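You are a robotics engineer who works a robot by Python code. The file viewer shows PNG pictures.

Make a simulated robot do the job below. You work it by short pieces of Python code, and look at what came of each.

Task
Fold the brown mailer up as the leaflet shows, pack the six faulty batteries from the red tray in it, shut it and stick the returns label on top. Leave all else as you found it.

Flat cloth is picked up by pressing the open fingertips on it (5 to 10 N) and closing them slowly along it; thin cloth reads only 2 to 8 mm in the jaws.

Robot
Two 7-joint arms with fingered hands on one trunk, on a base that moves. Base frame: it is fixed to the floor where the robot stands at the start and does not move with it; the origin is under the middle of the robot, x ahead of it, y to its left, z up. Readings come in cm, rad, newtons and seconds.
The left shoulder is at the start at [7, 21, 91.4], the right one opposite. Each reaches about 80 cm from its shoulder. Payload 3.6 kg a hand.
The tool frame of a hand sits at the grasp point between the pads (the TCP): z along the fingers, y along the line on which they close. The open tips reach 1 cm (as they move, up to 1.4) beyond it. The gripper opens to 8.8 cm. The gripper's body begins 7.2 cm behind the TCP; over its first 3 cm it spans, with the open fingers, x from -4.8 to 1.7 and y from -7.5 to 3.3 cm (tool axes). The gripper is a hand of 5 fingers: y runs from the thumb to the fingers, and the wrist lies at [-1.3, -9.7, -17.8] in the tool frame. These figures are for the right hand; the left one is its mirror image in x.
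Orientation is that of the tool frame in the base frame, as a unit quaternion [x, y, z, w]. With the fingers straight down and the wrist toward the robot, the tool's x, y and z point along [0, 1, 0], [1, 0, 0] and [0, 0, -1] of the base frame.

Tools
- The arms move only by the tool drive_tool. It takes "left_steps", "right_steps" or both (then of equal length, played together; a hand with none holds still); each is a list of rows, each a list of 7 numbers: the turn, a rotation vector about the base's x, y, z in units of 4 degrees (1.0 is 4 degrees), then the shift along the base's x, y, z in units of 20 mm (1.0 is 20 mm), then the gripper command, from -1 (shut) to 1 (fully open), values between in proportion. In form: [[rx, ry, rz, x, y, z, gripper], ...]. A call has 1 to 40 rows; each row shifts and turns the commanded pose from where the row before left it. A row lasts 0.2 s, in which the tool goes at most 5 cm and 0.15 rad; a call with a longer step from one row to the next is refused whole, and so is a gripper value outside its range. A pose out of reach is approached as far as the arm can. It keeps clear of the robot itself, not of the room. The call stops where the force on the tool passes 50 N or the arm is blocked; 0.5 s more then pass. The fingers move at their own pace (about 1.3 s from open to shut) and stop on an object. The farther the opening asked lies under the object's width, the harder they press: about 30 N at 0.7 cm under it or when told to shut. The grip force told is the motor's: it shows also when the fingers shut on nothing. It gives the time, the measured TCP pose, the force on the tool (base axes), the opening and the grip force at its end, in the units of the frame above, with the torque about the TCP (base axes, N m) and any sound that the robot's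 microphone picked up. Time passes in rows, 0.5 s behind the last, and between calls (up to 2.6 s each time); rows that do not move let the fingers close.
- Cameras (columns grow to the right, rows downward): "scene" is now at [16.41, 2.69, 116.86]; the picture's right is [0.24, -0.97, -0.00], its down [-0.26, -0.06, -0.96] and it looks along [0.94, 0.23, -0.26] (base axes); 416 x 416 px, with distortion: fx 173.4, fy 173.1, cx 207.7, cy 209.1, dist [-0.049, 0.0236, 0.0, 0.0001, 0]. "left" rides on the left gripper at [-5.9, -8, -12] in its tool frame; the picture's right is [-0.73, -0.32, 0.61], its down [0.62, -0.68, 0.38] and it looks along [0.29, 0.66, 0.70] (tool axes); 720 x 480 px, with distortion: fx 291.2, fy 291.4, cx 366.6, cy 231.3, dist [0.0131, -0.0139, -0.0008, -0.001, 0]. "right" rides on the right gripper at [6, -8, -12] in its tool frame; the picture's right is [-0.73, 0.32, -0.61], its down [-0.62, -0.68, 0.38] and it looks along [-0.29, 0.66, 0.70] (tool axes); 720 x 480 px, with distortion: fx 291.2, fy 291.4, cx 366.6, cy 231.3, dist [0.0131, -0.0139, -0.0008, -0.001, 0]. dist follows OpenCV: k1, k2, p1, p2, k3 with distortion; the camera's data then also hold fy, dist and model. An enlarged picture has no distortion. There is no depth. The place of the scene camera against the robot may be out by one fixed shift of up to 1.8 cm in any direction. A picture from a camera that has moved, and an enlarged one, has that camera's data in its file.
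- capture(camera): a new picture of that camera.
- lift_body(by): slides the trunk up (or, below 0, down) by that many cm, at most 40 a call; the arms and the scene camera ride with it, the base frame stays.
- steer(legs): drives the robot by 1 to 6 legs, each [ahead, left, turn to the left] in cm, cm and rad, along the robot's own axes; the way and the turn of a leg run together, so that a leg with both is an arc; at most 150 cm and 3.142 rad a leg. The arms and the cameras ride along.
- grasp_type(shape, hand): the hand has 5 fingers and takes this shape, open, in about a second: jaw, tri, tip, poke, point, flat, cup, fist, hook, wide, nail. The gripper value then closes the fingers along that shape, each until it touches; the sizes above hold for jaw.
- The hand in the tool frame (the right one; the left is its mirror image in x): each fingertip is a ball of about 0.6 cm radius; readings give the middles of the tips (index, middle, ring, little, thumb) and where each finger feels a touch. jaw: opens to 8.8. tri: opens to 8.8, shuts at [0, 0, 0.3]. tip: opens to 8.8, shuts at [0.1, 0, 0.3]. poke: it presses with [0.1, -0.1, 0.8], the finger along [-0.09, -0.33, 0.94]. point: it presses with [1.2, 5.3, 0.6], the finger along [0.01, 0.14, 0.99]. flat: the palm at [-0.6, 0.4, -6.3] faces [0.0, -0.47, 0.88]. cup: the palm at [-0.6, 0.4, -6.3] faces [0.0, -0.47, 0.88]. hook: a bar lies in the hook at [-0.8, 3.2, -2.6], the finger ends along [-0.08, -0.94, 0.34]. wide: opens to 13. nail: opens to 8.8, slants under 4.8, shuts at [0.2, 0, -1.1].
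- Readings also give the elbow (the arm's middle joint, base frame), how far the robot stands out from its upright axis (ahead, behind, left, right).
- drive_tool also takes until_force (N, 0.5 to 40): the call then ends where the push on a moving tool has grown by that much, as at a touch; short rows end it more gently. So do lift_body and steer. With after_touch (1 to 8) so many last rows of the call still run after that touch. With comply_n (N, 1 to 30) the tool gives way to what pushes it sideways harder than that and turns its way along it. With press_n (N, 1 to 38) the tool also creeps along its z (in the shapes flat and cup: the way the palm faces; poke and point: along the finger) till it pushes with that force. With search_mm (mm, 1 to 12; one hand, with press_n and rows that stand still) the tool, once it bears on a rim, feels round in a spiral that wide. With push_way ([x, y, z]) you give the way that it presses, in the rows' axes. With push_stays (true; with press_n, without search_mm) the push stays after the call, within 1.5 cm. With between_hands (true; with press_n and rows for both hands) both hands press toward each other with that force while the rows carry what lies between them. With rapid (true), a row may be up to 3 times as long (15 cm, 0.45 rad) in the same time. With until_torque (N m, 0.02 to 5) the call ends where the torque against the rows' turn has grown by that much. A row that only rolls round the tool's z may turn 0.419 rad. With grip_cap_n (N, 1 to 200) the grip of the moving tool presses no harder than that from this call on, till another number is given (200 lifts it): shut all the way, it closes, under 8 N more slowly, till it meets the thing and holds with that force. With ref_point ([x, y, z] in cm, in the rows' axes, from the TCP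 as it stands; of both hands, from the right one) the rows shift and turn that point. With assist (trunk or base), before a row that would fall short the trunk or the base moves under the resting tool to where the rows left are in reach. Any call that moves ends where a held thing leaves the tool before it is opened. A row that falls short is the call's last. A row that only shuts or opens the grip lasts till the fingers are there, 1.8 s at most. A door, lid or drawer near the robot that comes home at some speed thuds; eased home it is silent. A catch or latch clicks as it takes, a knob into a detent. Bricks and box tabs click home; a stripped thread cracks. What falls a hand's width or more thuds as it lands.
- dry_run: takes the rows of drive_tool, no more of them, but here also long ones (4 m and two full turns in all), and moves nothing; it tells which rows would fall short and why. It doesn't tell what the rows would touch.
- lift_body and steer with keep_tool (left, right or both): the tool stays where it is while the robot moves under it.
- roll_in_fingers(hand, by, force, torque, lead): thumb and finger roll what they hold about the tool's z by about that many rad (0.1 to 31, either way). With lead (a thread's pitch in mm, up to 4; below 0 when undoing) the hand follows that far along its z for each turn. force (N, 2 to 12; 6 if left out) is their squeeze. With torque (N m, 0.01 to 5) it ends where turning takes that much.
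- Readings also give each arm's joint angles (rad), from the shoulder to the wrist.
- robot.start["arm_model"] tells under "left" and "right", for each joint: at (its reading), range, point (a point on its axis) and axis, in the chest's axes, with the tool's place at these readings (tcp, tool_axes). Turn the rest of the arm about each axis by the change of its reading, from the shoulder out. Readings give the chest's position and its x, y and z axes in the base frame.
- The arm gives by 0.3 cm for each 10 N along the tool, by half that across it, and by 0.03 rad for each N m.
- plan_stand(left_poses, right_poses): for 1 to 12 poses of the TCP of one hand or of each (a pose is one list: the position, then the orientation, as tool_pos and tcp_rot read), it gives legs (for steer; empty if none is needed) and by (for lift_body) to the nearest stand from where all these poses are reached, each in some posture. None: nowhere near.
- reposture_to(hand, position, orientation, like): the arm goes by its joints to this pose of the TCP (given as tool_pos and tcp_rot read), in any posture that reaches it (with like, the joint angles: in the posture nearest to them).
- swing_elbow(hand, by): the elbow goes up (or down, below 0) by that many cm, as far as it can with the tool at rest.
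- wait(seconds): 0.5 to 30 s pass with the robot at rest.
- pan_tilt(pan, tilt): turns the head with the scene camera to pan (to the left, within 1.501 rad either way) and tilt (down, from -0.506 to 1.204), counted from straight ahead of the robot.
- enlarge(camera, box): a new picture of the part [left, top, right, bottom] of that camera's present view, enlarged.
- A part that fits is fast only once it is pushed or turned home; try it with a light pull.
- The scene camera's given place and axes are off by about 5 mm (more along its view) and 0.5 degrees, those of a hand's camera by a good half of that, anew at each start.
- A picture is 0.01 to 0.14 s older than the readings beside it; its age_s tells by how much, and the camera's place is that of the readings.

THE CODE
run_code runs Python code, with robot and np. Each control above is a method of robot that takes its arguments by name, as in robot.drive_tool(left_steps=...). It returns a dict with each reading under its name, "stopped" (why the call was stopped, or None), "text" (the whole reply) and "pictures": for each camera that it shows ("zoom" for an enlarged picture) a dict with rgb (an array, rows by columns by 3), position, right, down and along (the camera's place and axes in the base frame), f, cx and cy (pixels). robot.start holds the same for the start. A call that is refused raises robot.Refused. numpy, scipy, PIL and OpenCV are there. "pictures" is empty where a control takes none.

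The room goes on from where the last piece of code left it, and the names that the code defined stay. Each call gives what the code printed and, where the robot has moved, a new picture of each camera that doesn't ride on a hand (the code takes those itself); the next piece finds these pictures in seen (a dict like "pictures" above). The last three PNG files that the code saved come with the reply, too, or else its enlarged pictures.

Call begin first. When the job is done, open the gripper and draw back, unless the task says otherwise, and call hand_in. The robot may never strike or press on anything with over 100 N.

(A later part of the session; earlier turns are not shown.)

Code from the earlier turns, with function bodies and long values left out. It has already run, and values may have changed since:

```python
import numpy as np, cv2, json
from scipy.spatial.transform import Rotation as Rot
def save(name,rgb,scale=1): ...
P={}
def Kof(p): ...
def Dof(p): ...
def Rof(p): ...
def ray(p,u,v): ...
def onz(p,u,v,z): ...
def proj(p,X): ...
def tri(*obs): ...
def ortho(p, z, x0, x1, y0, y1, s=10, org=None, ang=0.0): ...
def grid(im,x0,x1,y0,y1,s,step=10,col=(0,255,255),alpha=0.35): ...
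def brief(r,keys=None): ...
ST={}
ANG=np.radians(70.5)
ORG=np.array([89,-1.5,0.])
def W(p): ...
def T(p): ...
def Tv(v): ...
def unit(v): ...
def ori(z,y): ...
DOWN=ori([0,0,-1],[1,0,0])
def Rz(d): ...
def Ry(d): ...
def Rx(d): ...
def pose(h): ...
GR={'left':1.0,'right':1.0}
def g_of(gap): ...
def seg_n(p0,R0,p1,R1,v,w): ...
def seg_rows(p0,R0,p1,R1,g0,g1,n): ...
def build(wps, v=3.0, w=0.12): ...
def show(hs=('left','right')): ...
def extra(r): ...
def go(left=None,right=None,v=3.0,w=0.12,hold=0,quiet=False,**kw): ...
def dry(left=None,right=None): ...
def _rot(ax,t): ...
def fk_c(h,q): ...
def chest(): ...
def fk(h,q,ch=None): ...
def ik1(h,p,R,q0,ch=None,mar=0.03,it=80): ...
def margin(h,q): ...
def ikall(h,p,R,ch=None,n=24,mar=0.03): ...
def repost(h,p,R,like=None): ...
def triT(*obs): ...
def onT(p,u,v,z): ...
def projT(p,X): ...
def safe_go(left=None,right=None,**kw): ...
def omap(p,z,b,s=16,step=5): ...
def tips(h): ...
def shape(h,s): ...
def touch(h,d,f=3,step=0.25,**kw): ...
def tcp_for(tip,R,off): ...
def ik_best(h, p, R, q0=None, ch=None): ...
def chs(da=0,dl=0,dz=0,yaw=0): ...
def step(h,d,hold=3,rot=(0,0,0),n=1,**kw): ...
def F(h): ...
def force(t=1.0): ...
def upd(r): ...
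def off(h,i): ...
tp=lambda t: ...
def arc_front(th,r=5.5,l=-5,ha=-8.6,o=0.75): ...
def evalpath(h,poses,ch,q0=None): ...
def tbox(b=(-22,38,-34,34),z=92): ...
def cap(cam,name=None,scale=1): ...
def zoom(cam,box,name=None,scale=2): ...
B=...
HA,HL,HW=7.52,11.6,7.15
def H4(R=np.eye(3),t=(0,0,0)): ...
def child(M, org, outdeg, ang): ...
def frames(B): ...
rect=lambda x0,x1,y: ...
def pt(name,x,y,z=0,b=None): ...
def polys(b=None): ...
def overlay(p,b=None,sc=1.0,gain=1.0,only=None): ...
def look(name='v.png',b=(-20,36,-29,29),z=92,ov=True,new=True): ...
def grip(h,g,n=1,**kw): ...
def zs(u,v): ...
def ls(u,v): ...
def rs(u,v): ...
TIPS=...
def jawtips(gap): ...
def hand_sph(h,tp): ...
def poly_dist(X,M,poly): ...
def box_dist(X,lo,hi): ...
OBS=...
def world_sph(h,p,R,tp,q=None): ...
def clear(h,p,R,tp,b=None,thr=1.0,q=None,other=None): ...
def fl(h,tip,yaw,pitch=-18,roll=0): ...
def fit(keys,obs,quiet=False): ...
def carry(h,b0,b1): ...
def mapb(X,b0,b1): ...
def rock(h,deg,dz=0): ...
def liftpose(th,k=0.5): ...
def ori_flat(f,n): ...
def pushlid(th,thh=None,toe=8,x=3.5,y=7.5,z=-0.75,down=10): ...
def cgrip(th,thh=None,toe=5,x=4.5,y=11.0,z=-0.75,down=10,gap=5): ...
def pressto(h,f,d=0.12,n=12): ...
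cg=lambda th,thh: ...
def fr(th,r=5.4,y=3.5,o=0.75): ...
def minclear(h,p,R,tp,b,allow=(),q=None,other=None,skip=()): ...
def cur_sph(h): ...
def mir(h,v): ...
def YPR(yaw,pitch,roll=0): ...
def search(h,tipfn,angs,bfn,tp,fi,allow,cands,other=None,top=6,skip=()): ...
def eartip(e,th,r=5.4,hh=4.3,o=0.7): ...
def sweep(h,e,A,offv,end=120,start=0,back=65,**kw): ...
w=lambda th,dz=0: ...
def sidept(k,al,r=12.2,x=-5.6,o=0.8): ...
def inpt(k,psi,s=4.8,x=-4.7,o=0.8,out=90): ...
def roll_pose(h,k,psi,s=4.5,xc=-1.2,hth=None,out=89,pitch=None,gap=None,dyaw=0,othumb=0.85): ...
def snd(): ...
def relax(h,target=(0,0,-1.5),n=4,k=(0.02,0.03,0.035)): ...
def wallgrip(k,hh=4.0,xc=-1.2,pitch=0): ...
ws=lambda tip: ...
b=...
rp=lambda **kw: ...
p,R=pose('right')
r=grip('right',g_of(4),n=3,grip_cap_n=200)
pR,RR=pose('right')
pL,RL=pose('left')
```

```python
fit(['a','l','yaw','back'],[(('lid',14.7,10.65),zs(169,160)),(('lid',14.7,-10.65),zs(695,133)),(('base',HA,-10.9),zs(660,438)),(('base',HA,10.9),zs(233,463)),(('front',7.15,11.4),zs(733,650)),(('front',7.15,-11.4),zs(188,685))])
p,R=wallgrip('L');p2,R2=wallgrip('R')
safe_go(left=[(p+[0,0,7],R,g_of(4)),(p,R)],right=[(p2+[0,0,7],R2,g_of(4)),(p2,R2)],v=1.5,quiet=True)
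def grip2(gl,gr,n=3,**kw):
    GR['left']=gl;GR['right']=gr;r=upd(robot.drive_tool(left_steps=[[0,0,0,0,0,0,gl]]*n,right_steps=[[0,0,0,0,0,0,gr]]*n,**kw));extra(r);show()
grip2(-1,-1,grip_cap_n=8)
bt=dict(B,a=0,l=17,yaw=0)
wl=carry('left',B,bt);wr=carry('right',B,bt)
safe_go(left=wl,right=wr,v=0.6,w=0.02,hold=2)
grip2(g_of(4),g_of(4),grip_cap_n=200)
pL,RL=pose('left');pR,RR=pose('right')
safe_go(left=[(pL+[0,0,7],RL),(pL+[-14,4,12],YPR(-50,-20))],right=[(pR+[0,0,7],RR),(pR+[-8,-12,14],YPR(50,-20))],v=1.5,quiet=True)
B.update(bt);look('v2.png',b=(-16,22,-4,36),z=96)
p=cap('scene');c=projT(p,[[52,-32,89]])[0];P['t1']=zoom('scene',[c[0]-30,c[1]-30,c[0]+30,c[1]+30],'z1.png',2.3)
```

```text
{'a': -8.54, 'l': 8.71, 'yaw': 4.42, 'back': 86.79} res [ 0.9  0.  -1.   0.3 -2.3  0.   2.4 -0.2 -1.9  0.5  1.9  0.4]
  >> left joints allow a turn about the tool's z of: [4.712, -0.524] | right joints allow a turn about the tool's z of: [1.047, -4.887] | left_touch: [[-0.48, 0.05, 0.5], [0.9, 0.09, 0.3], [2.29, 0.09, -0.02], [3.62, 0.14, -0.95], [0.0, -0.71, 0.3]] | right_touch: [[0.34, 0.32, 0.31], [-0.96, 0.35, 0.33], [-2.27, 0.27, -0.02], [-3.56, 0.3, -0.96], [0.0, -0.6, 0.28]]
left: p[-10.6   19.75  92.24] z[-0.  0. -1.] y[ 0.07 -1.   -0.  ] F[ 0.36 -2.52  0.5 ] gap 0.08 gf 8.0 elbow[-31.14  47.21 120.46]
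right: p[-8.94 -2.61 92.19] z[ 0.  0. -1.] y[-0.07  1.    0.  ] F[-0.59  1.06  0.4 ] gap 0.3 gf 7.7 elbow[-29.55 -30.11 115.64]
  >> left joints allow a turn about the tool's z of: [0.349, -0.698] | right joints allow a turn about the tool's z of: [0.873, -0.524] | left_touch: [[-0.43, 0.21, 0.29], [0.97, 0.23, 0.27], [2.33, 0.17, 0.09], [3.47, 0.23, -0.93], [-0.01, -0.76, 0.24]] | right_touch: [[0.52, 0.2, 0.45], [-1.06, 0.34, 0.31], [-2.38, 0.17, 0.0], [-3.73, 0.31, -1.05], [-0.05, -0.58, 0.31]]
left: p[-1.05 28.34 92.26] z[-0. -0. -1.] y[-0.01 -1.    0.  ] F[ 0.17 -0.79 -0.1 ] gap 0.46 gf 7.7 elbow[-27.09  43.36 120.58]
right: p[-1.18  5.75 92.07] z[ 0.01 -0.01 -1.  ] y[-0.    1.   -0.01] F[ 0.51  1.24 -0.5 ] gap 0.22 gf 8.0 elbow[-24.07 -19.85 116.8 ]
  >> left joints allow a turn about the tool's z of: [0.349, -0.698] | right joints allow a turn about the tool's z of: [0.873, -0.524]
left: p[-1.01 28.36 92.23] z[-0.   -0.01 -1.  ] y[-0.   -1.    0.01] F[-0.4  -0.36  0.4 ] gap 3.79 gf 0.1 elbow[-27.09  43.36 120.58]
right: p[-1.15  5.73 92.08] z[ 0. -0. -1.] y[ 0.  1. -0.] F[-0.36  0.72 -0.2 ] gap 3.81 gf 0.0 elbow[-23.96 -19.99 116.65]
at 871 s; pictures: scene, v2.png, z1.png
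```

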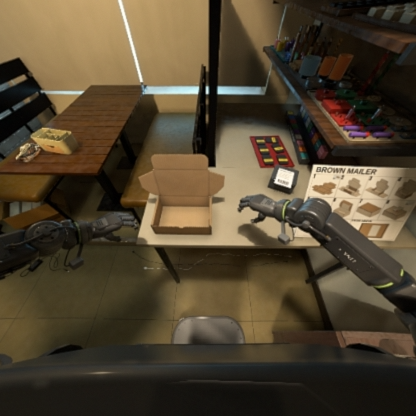

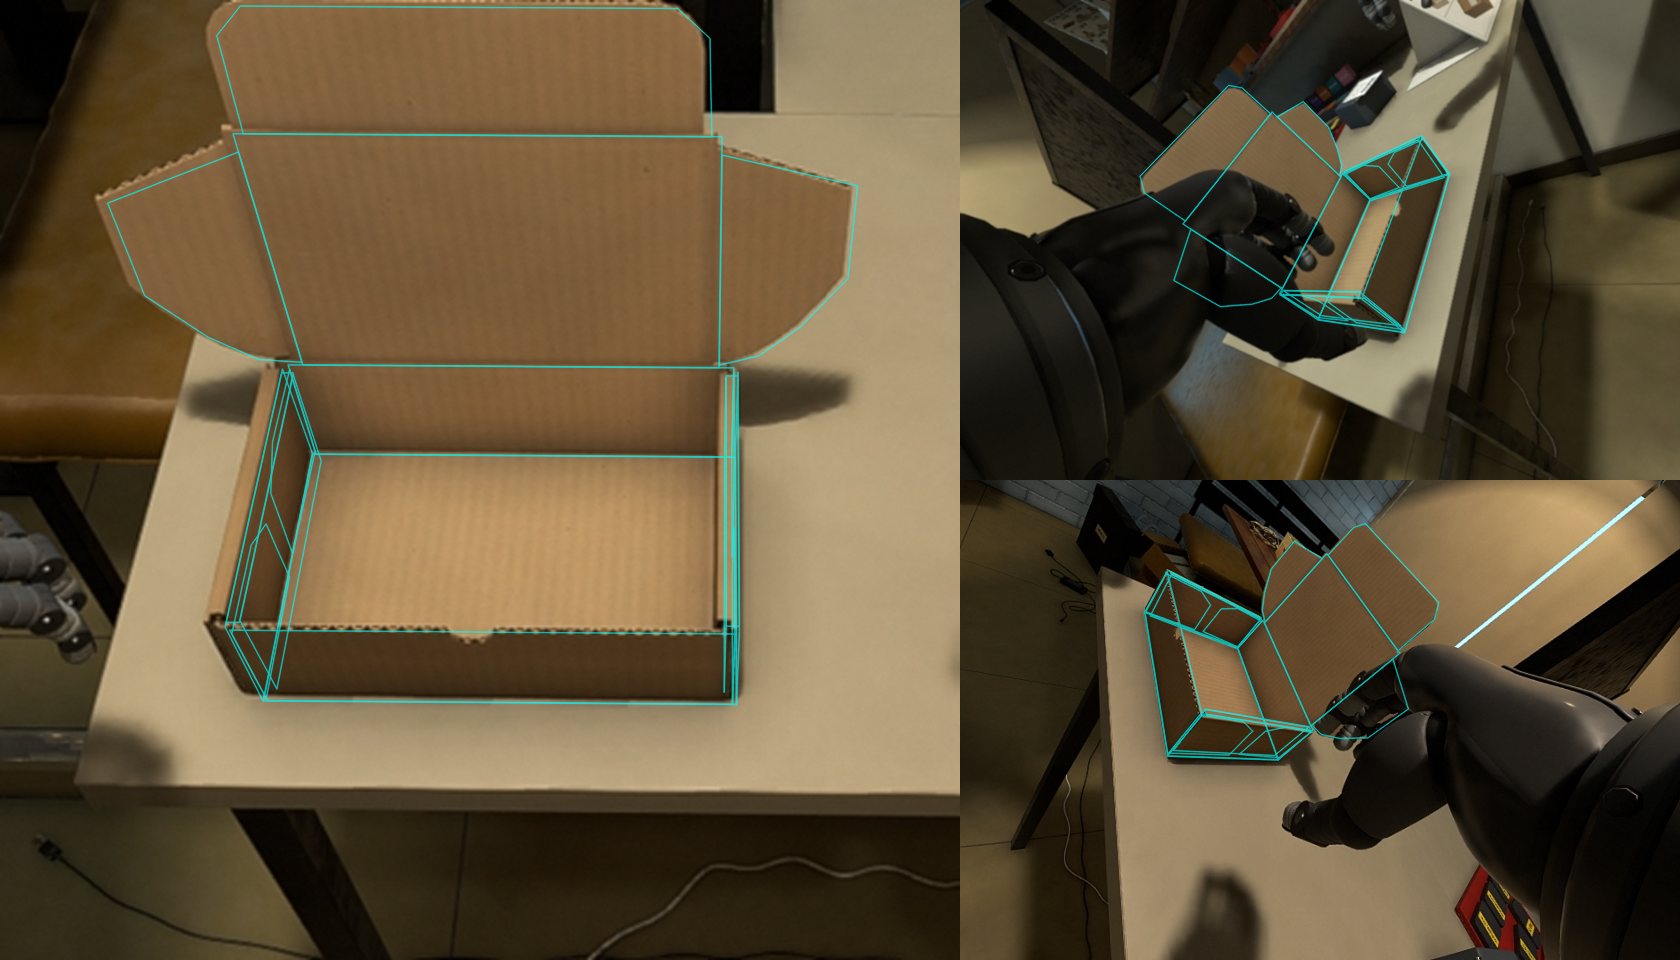

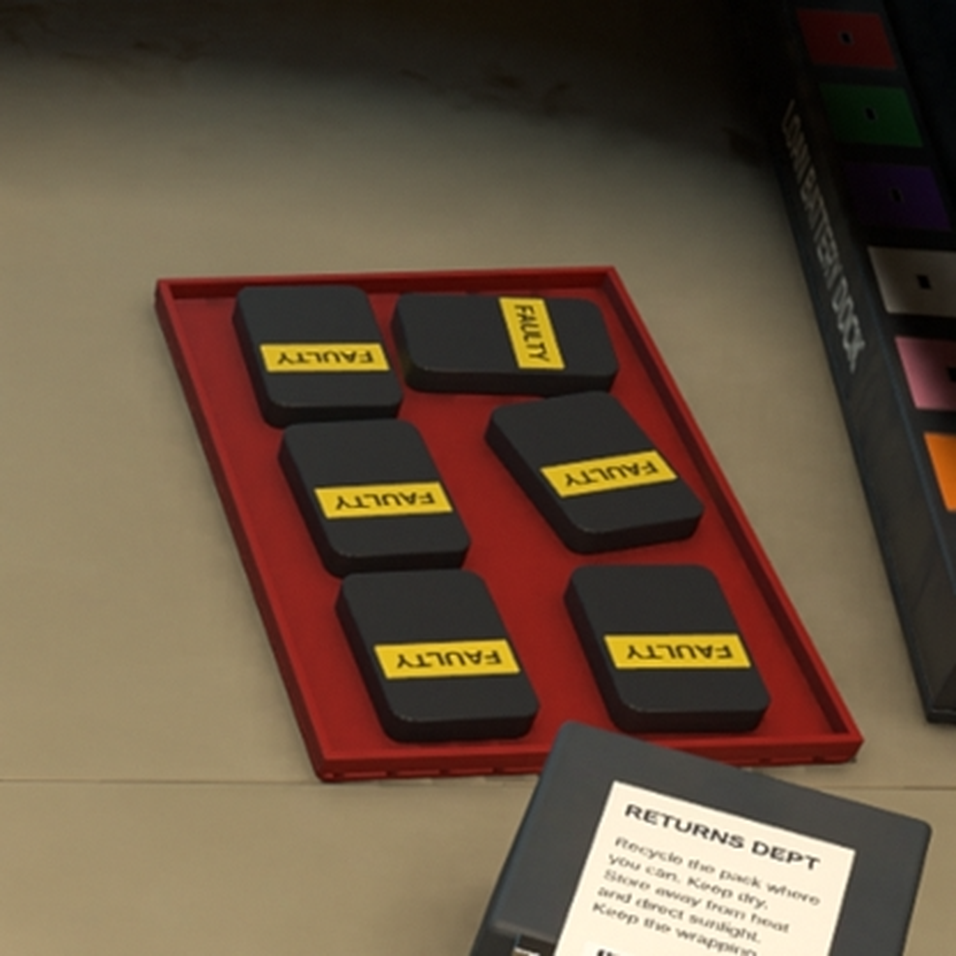

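```python
safe_go(right=[([0,-12,110],YPR(0,-20)),([17,-20,112],YPR(-25,-15))],v=2.5)
P['tr']=cap('right','r.png',1.5)
c=projT(P['tr'],[[52,-32,89]])[0];P['tr2']=zoom('right',[c[0]-105,max(0,c[1]-70),c[0]+105,max(0,c[1]-70)+140],'z1.png',1.5)
b=(12,72,-50,-16)
save('o.png',np.hstack([omap(P['t1'],90,b),omap(P['tr'],90,b)]))
s=cap('scene');print([onT(s,u,v,z) for z in(20,30) for u,v in((207,316),(173,338),(243,338))],chest()[0])
```

```text
NOT MOVED: right hand would fall short: row 3, 4, 5, 6 (row 3: joint 5, 7 at its end (1 is at the shoulder); short by 3.5 cm and 0.279 rad; another posture of the arm reaches the last pose; with assist the robot looks for a place from which the rows are in reach)
right fingertips at the last pose, as now bent (base frame): [[115.2, 10.2, 112.3], [116.2, 9.1, 112.4], [117.1, 8.1, 112.7], [118.0, 7.2, 113.7], [112.0, 6.1, 111.0]]
Traceback (most recent call last):
  File "code99", line 2, in <module>
    safe_go(right=[([0,-12,110],YPR(0,-20)),([17,-20,112],YPR(-25,-15))],v=2.5)
    ~~~~~~~^^^^^^^^^^^^^^^^^^^^^^^^^^^^^^^^^^^^^^^^^^^^^^^^^^^^^^^^^^^^^^^^^^^^
  File "code19", line 9, in safe_go
    print('NOT MOVED:',r['text']);raise RuntimeError('dry run fails')
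                                  ^^^^^^^^^^^^^^^^^^^^^^^^^^^^^^^^^^^
RuntimeError: dry run fails
at 871 s; pictures: scene
```

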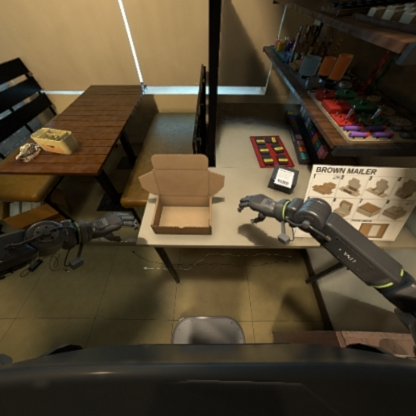

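```python
def curtips(h): return np.array(ST[h+'_fingertips'])*([-1,1,1] if h=='left' else [1,1,1])
def jcheck(h,q,n=12):
    q0=np.array(ST[h+'_joint angles']);o=cur_sph('left' if h=='right' else 'right');res=[]
    for t in np.linspace(0,1,n):
        qq=q0+(q-q0)*t;p,R,_,_=fk(h,qq);res.append(minclear(h,p,Rot.from_matrix(R),curtips(h),B,q=qq,other=o))
    return min(res)
def sols(h,p,R,n=30,ch=None,mar=0.15):
    q0=np.array(ST[h+'_joint angles']);S=[q for q in ikall(h,p,R,ch=ch,n=n,mar=mar) if q[0]>-0.8 and q[2]<0.6]
    S.sort(key=lambda q:np.abs(q-q0).max()-1.0*margin(h,q));return S
def jgo(h,p,R,q=None,minc=2.0):
    if q is None: q=sols(h,p,R)[0]
    c=jcheck(h,q);print('jgo',q,'clear',c)
    if c[0]<minc: raise RuntimeError('clearance')
    return repost(h,p,R,like=q)
print(ST['right_joint angles'])
t=([8,-14,110],YPR(-10,-20))
for q in sols('right',*t)[:5]: print(q,round(margin('right',q),2),jcheck('right',q))
```

```text
[0.262, 0.867, -0.532, 2.133, -2.133, 0.782, 3.014]
[ 0.69  0.57 -0.7   1.75  0.11 -1.26  0.91] 0.15 (9, '')
[ 1.21  0.79 -1.46  1.75  0.32 -1.16  1.41] 0.25 (9, '')
[ 1.76  0.69 -2.2   1.75  0.45 -0.99  1.87] 0.37 (3.51, 'tuck/f1')
[ 1.89  0.59 -2.4   1.75  0.47 -0.93  2.03] 0.16 (2.7, 'fR/f2')
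[ 1.89  0.59 -2.41  1.75  0.47 -0.93  2.03] 0.16 (2.67, 'fR/f2')
at 871 s; pictures: none, as the robot has not moved
```

```python
q=[q for q in sols('right',*t) if q[5]<0 and abs(q[2]+1.3)<0.5][0]
jgo('right',*t,q=q,minc=5)
safe_go(right=([20,-18,110],YPR(-25,-20)),v=2.5)
P['tr']=cap('right','r.png',1.5)
c=projT(P['tr'],[[52,-32,89]])[0];P['tr2']=zoom('right',[c[0]-105,max(0,c[1]-70),c[0]+105,max(0,c[1]-70)+140],'z1.png',1.5)
b=(12,72,-50,-16)
save('o.png',np.hstack([omap(P['t1'],90,b),omap(P['tr'],90,b)]))
s=cap('scene');print([onT(s,u,v,z) for z in(20,30) for u,v in((207,316),(173,338),(243,338))],chest()[0])
```

```text
jgo [ 1.05  0.77 -1.23  1.75  0.27 -1.2   1.28] clear (9, '')
right: p[  8.18 -14.05 110.04] z[ 0.34 -0.06 -0.94] y[ 0.92 -0.17  0.34] F[ 0.1  -0.28 -0.2 ] gap 3.81 gf 0.0 elbow[-27.15 -34.38 122.93]
   q [0.993, 0.757, -1.159, 1.765, 0.248, -1.213, 1.243]
  >> right joints allow a turn about the tool's z of: [0.698, -1.396]
right: p[ 19.83 -17.79 110.03] z[ 0.31 -0.15 -0.94] y[ 0.85 -0.39  0.34] F[ 0.39  0.99 -0.3 ] gap 3.81 gf 0.0 elbow[-21.42 -25.07 124.25]
[array([-33.18,   7.23,  20.  ]), array([-45.5 ,  28.58,  20.  ]), array([-45.13, -15.63,  20.  ]), array([-33.77,   7.2 ,  30.  ]), array([-45.18,  26.96,  30.  ]), array([-44.84, -13.97,  30.  ])] [-55.19   5.79 134.9 ]
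at 875 s; pictures: scene, r.png, z1.png, o.png
```

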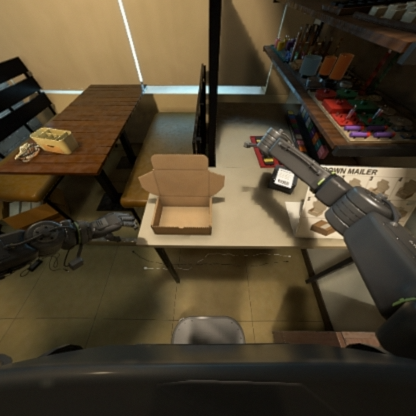

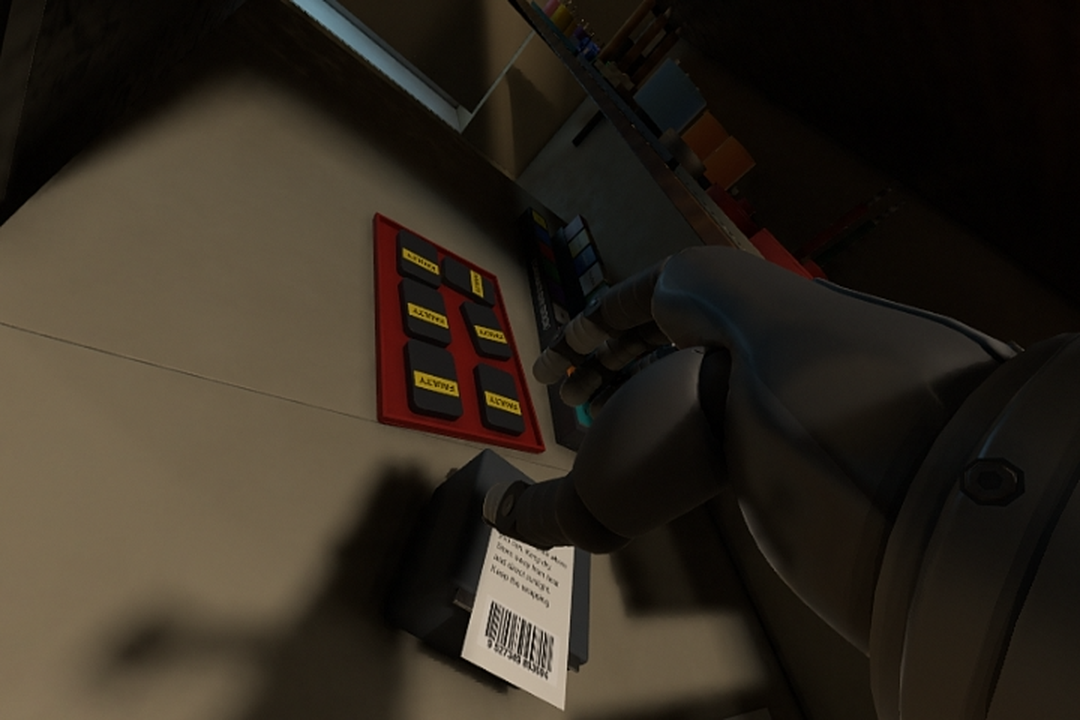

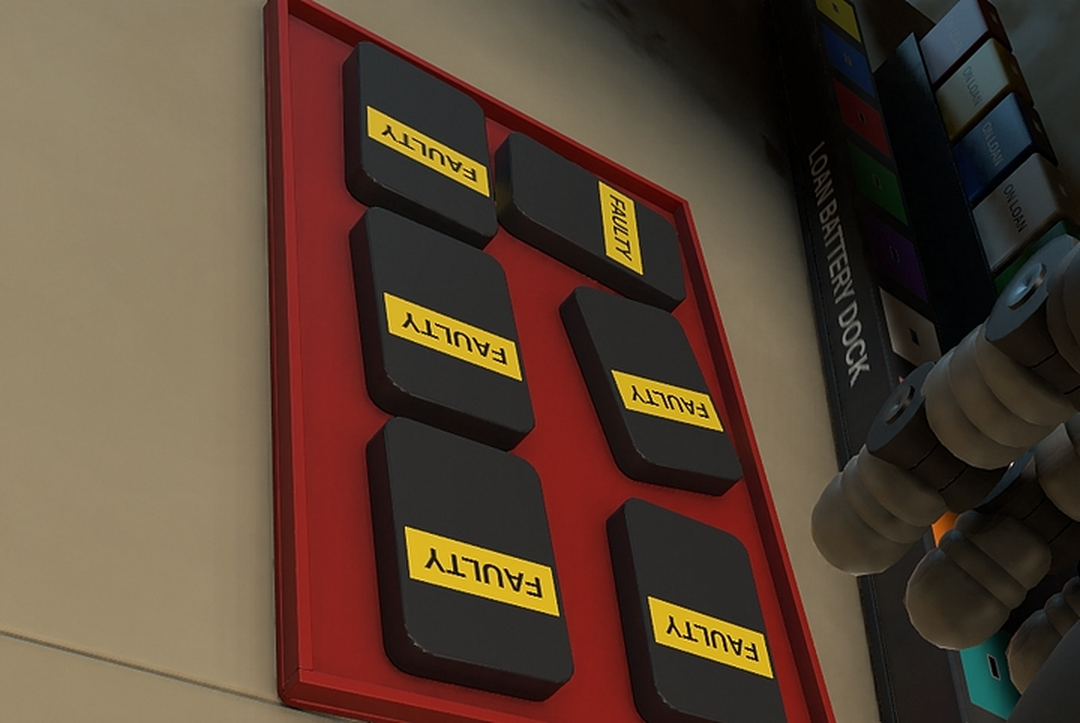

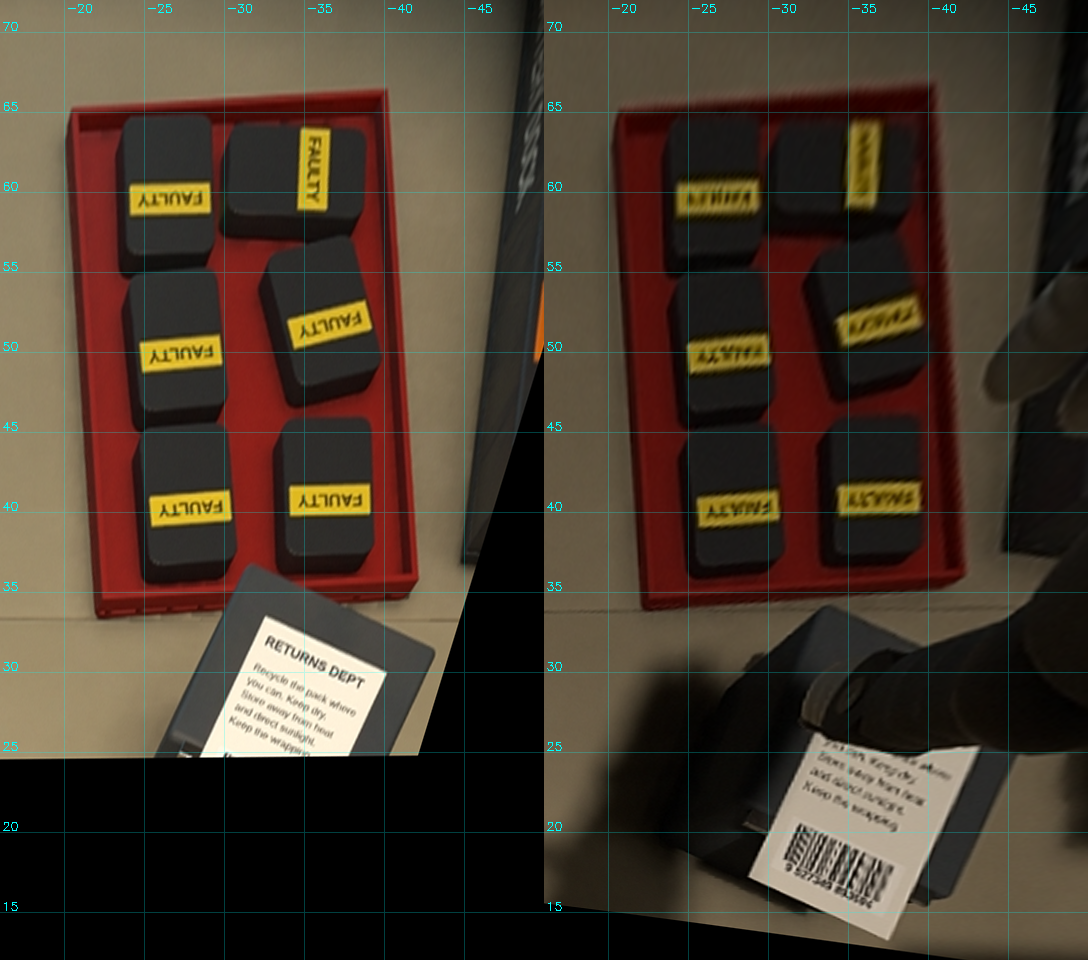

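```python
print(ST['left_joint angles'])
t=([-28,38,100],YPR(-105,-35))
r=dry(left=t)
if 'short' not in r['text']:
    go(left=t,v=2.5)
P['me']=cap('left')
im=np.ascontiguousarray(np.clip(P['me']['rgb']*1.8,0,255).astype(np.uint8));im=cv2.resize(im,None,fx=2,fy=2)
c=chest()[0]
for z in range(0,140,10):
    for da,col in((0,(0,255,255)),(10,(255,255,0)),(20,(255,0,0))):
        X=np.array([c[0]+da,c[1],z]);C=Rof(P['me'])@(W(X)-P['me']['position'])
        if C[2]>5 and np.hypot(C[0],C[1])/C[2]<1.7:
            u,v=projT(P['me'],[X])[0]*2;cv2.circle(im,(int(u),int(v)),3,col,-1)
            if da==0: cv2.putText(im,str(z),(int(u)+4,int(v)),0,0.5,col,1)
save('me.png',im)
```

```text
[0.562, 1.539, -1.159, 2.108, -0.855, 0.213, 1.948]
every row is in reach
left fingertips at the last pose, as now bent (base frame): [[45.5, -17.0, 101.2], [46.3, -15.7, 101.2], [47.0, -14.5, 101.4], [47.3, -13.3, 102.4], [42.3, -14.1, 98.2]]
  >> left joints allow a turn about the tool's z of: [0.0, -3.491]
left: p[-28.04  37.98  99.84] z[-0.14 -0.55 -0.82] y[-0.21 -0.79  0.57] F[ 0.2  -0.57 -0.5 ] gap 3.79 gf 0.1 elbow[-44.29  57.16 128.84]
at 878 s; pictures: scene, me.png
```

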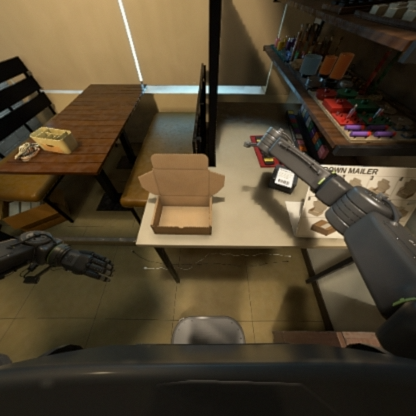

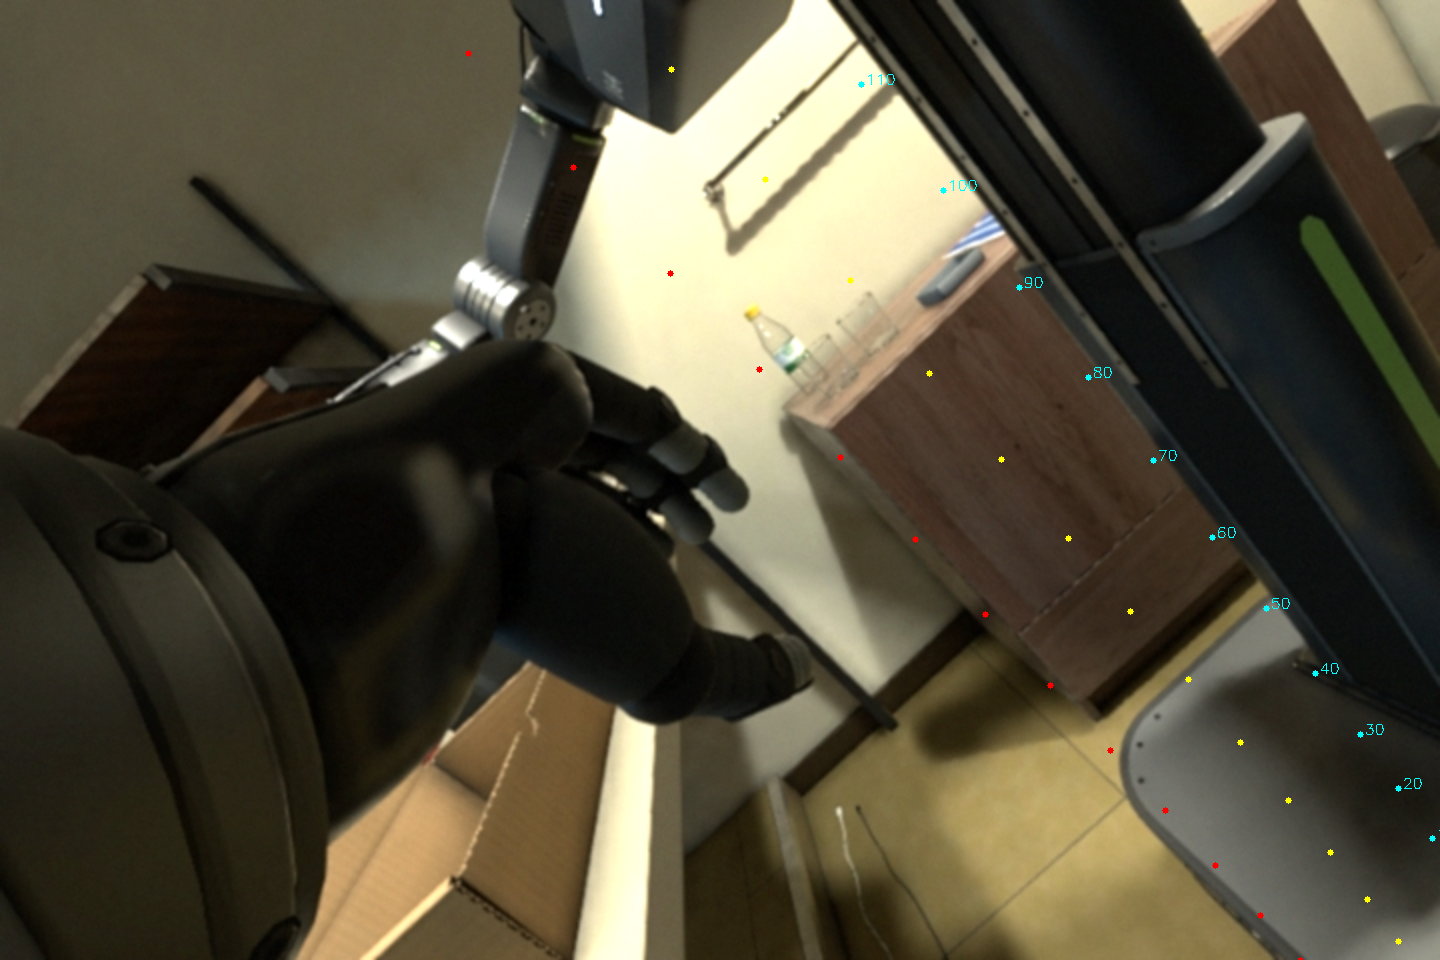

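```python
b=(-70,40,-70,60)
save('o.png',np.hstack([grid(np.clip(ortho(P[k],0.5,*b,s=6,org=ORG,ang=ANG)*1.8,0,255).astype(np.uint8),*b,6) for k in('pan5','s1')]))
BAT={1:(41.3,-27.9,2),2:(41.6,-36.7,0.5),3:(51.0,-27.3,4),4:(52.7,-36.4,14),5:(60.5,-26.6,1),6:(61.5,-34.8,-91)}
def stand(a,l,hd,z): return np.array([a,l,z]),Rz(hd).as_matrix()
def bgrip(i,side,tilt):
    a,l,yw=BAT[i]
    if i==6: return np.array([a,l,89.5]),YPR(yw+90,0,tilt)
    return np.array([a,l,89.5]),Rz(yw)*Ry(-tilt)*Rz(90*side)*DOWN
def best_any(h,p,R,ch,n=6):
    bb=(None,-9)
    for q0 in([1.2,0.6,-1.4,1.0,0.3,-0.8,1.2],[1.2,0.6,-1.4,1.0,-1.5,0.8,2.0],[0.8,1.0,-0.8,1.0,1.5,-0.8,-1.0],[1.0,1.2,-0.3,0.8,0.5,-0.8,-1.2]):
        q,m=ik_best(h,p,R,q0,ch)
        if m>bb[1]: bb=(q,m)
    return bb
for st in[(-24,-12,60,120),(-24,-12,75,120),(-24,-12,45,120),(-24,-12,60,114)]:
    ch=stand(*st);print(st)
    for side,tilt in((-1,15),(-1,25),(1,15),(1,35)):
        print('   ',side,tilt,[round(best_any('right',*bgrip(i,side,tilt),ch)[1],2) for i in(1,2,3,4,5)])
    print('    b6',round(best_any('right',*bgrip(6,0,0),ch)[1],2))
```

```text
(-24, -12, 60, 120)
    -1 15 [0.59, 0.66, 0.67, 0.7, 0.49]
    -1 25 [0.54, 0.62, 0.69, 0.68, 0.67]
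    1 15 [0.55, 0.48, 0.41, -0.1, -0.17]
    1 35 [0.52, 0.48, 0.69, 0.06, 0.46]
    b6 0.55
(-24, -12, 75, 120)
    -1 15 [0.59, 0.6, 0.63, 0.66, 0.5]
    -1 25 [0.45, 0.52, 0.62, 0.65, 0.69]
    1 15 [0.31, 0.21, 0.23, -0.18, -0.2]
    1 35 [0.24, 0.14, 0.32, -0.08, -0.04]
    b6 -0.02
(-24, -12, 45, 120)
    -1 15 [0.36, 0.51, 0.51, 0.67, -0.02]
    -1 25 [0.28, 0.48, 0.43, 0.63, 0.54]
    1 15 [0.76, 0.6, 0.44, -0.08, -0.21]
    1 35 [0.67, 0.63, 0.88, 0.28, 0.4]
    b6 0.51
(-24, -12, 60, 114)
    -1 15 [0.56, 0.64, 0.72, 0.74, 0.47]
    -1 25 [0.46, 0.54, 0.7, 0.74, 0.68]
    1 15 [0.39, 0.42, 0.38, -0.09, -0.11]
    1 35 [0.35, 0.41, 0.55, 0.15, 0.52]
    b6 0.7
at 878 s; pictures: o.png
```

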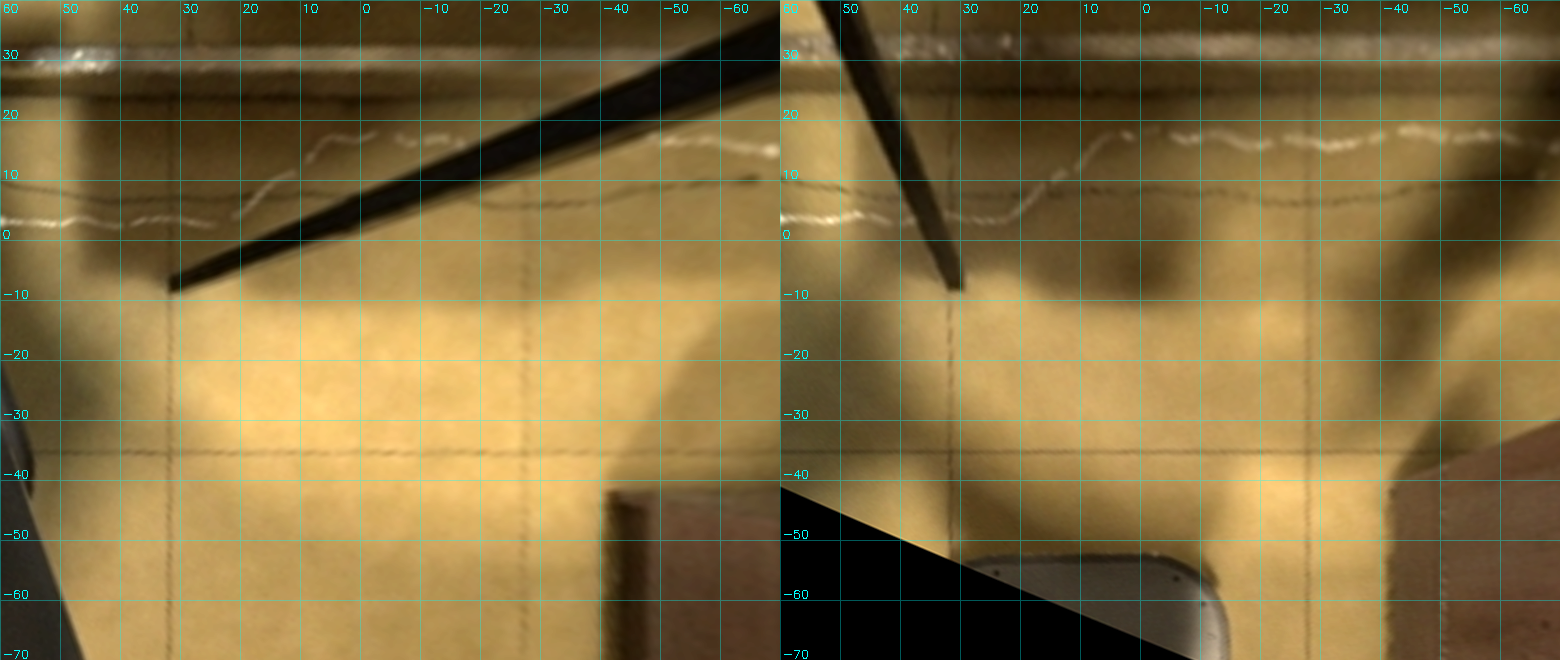

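```python
TIPS['tip']=np.array([[0.0,4.9,0.2],[-0.84,-0.29,-3.69],[-2.15,-0.56,-4.39],[-3.22,-0.58,-4.88],[0.1,-4.9,0.2]])
def tiptips(gap):
    t=TIPS['tip'].copy();t[0,1]=gap/2+0.55;t[4,1]=-gap/2-0.55;return t
B.update(a=0.15,l=17.25,yaw=-0.3,back=87.5,front=89)
def place_pose(y,lev,yaw,tilt,b=None,x=0.3):
    b=b or B;return pt('base',x,y,1.1+1.5*lev,b),Rz(b['yaw']+yaw+90)*Ry(-tilt)*Rz(-90)*DOWN
for st in[(-24,-10,55,124),(-24,-10,55,136),(-24,-10,45,136),(-30,-10,25,136),(-36,-5,0,136)]:
    ch=stand(*st);print(st,'pick',[round(best_any('right',*bgrip(i,-1,18),ch)[1],2) for i in(1,2,3,4,5)],round(best_any('right',*bgrip(6,0,0),ch)[1],2))
    for yaw,tilt in((0,18),(0,0),(90,0)):
        o=[best_any('right',*place_pose(y,0,yaw,tilt),ch) for y in(4.7,-4.7)]
        print('    place',yaw,tilt,[round(m,2) for q,m in o],o[0][0],[minclear('right',*place_pose(y,0,yaw,tilt),tiptips(7),B,skip=('base','table')) for y in(4.7,-4.7)])
print(best_any('right',*bgrip(3,-1,18),stand(-24,-10,55,124)),best_any('right',*bgrip(5,-1,18),stand(-24,-10,55,124)))
```

```text
(-24, -10, 55, 124) pick [0.53, 0.66, 0.67, 0.7, 0.47] -0.01
    place 0 18 [-0.05, 0.03] [-0.27 -0.4  -0.56  2.02 -1.04 -1.41  1.29] [(1.97, 'front/thumb'), (-0.87, 'r2R/palm')]
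    place 0 0 [0.07, -0.12] [ 1.82 -0.19 -2.38  1.82  1.46 -1.32  2.93] [(1.97, 'front/thumb'), (1.74, 'r2R/f3')]
    place 90 0 [0.37, 0.08] [ 1.31  0.6  -1.91  2.15  0.46 -1.04  1.31] [(0.96, 'r2L/f0'), (0.36, 'r2R/thumb')]
(-24, -10, 55, 136) pick [0.5, 0.61, 0.7, 0.76, -0.17] -0.35
    place 0 18 [0.11, 0.21] [-0.19 -0.24 -0.54  1.68 -0.93 -1.31  1.63] [(1.97, 'front/thumb'), (-0.87, 'r2R/palm')]
    place 0 0 [0.08, 0.0] [ 1.42 -0.2  -2.46  1.51  1.22 -1.33  2.92] [(1.97, 'front/thumb'), (1.74, 'r2R/f3')]
    place 90 0 [0.56, 0.42] [ 1.08  0.5  -2.01  1.83  0.19 -0.85  1.41] [(0.96, 'r2L/f0'), (0.36, 'r2R/thumb')]
(-24, -10, 45, 136) pick [0.4, 0.52, 0.6, 0.76, -0.21] -0.4
    place 0 18 [0.12, 0.22] [-0.12 -0.28 -0.67  1.55 -0.92 -1.29  1.62] [(1.97, 'front/thumb'), (-0.87, 'r2R/palm')]
    place 0 0 [0.05, 0.02] [ 1.37 -0.35 -2.44  1.35  1.21 -1.34  2.77] [(1.97, 'front/thumb'), (1.74, 'r2R/f3')]
    place 90 0 [0.61, 0.52] [ 1.04  0.34 -1.92  1.7   0.3  -0.8   1.18] [(0.96, 'r2L/f0'), (0.36, 'r2R/thumb')]
(-30, -10, 25, 136) pick [0.37, 0.48, -0.24, -0.25, -0.58] -0.5
    place 0 18 [0.12, 0.23] [ 0.22 -0.25 -1.03  1.27 -0.58 -1.29  1.68] [(1.97, 'front/thumb'), (-0.87, 'r2R/palm')]
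    place 0 0 [-0.02, 0.06] [ 1.07 -0.4  -2.11  1.02  0.75 -1.41  2.24] [(1.97, 'front/thumb'), (1.74, 'r2R/f3')]
    place 90 0 [0.46, 0.73] [ 0.81  0.06 -1.55  1.31  0.66 -0.74  0.28] [(0.96, 'r2L/f0'), (0.36, 'r2R/thumb')]
(-36, -5, 0, 136) pick [-0.41, -0.4, -0.74, -0.8, -1.09] -1.11
    place 0 18 [0.05, 0.28] [ 0.58 -0.35 -1.56  1.03 -0.1  -1.13  1.78] [(1.97, 'front/thumb'), (-0.87, 'r2R/palm')]
    place 0 0 [-0.32, 0.08] [ 0.52 -0.4  -1.45  0.9  -0.17 -1.41  1.5 ] [(1.97, 'front/thumb'), (1.74, 'r2R/f3')]
    place 90 0 [0.07, 0.43] [ 0.81 -0.33 -1.56  0.83  1.14 -0.7  -0.47] [(0.96, 'r2L/f0'), (0.36, 'r2R/thumb')]
(array([ 1.27,  0.28,  1.89,  1.37, -1.69, -0.64,  1.05]), 0.6724870549352346) (array([ 1.15,  0.66,  1.82,  0.51, -2.08, -0.93,  1.7 ]), 0.47488606725827276)
at 878 s; pictures: none, as the robot has not moved
```

```python
import inspect
show()
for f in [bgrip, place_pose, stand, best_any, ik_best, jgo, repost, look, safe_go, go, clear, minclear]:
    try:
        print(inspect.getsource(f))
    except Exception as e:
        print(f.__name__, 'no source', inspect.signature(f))
print(OBS)
p=cap('scene','s_now',2)
```

```text
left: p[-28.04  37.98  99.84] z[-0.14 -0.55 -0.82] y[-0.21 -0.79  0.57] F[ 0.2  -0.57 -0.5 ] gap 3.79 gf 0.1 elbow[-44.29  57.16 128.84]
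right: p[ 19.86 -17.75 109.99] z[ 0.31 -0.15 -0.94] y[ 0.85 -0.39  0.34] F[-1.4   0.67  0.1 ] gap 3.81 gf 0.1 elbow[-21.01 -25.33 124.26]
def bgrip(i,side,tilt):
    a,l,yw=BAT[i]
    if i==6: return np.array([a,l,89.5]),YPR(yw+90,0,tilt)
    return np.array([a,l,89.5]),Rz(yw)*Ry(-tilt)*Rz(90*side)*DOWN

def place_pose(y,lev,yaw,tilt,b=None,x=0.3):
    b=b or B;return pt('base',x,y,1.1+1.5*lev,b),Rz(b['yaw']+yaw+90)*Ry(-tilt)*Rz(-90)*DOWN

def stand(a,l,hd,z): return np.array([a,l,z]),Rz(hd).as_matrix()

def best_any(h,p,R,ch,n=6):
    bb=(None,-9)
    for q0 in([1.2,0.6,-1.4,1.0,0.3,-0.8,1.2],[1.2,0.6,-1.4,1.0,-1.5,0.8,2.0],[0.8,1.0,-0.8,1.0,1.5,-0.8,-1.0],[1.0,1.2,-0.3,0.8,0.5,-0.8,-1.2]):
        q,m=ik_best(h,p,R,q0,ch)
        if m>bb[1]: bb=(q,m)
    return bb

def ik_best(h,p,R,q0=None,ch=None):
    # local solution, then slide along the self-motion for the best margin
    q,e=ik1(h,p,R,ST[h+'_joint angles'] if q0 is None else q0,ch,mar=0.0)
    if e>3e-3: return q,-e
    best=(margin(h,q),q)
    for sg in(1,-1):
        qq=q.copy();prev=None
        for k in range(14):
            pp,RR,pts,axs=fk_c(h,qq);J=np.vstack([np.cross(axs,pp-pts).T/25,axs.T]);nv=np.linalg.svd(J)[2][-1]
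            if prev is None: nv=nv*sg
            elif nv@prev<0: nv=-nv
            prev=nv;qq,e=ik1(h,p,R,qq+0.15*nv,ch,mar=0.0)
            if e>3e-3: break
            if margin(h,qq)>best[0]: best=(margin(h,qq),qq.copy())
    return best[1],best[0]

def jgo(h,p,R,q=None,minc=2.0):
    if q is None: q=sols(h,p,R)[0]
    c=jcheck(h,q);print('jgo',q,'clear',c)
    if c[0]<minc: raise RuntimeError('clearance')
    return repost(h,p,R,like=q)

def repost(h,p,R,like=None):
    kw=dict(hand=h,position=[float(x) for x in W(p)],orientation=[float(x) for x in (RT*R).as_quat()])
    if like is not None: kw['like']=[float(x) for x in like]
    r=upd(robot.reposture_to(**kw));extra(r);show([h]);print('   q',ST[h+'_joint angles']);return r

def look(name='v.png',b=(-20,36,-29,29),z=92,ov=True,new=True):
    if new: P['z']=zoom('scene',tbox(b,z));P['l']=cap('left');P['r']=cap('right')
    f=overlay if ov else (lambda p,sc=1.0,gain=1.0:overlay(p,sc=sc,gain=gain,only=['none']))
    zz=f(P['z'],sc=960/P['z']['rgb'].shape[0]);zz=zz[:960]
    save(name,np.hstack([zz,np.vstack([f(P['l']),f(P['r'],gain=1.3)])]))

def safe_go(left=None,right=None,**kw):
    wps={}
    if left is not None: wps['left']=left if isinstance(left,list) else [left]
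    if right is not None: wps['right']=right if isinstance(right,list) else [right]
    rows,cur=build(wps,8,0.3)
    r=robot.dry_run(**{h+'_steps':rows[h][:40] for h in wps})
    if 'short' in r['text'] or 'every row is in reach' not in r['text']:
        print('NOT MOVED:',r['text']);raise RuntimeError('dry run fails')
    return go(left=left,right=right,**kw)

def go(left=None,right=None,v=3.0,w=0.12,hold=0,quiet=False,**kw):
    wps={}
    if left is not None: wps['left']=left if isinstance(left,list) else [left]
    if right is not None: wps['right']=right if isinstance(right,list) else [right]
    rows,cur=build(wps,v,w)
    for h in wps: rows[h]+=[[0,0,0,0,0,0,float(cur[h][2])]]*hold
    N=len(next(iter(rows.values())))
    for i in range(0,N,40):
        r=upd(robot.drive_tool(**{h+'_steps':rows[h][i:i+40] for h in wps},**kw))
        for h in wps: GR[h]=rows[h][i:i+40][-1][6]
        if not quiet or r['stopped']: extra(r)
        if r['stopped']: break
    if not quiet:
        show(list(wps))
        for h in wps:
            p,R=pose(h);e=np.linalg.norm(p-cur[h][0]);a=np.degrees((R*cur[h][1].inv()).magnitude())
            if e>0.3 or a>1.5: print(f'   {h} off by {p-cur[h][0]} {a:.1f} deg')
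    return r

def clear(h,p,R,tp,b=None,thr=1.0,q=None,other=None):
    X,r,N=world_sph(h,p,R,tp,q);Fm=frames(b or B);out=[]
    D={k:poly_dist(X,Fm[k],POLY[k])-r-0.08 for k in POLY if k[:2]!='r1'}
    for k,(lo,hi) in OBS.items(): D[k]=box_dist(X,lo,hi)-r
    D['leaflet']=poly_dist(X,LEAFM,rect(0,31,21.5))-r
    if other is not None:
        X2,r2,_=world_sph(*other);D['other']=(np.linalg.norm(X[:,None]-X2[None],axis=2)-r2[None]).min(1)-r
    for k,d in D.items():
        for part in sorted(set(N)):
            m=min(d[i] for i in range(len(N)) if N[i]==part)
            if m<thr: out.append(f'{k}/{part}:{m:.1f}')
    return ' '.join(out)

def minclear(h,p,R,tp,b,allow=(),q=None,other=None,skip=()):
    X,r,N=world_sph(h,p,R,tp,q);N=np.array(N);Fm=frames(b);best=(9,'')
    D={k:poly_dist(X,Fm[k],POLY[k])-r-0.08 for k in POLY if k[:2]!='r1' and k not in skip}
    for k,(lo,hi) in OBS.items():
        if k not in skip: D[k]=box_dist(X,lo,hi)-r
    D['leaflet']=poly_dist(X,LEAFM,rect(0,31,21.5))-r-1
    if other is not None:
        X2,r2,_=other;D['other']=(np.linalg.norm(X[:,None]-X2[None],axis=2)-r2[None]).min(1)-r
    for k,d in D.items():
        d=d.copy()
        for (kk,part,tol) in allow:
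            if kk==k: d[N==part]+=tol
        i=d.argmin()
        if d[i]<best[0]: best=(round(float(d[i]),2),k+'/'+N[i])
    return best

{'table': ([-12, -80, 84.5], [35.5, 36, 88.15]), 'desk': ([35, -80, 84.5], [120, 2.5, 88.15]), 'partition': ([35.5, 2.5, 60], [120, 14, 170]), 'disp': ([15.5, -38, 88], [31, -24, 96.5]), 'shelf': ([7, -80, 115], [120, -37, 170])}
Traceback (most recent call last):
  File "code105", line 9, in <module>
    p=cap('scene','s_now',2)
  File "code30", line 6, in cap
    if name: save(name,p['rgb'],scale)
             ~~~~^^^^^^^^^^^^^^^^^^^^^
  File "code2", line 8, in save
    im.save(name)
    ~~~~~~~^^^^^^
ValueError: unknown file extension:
at 878 s; pictures: none, as the robot has not moved
```

```python
p=cap('scene','s_now.png',2)
look('v.png',b=(-20,70,-45,32),z=92)
```

```text
at 878 s; pictures: s_now.png, v.png
```

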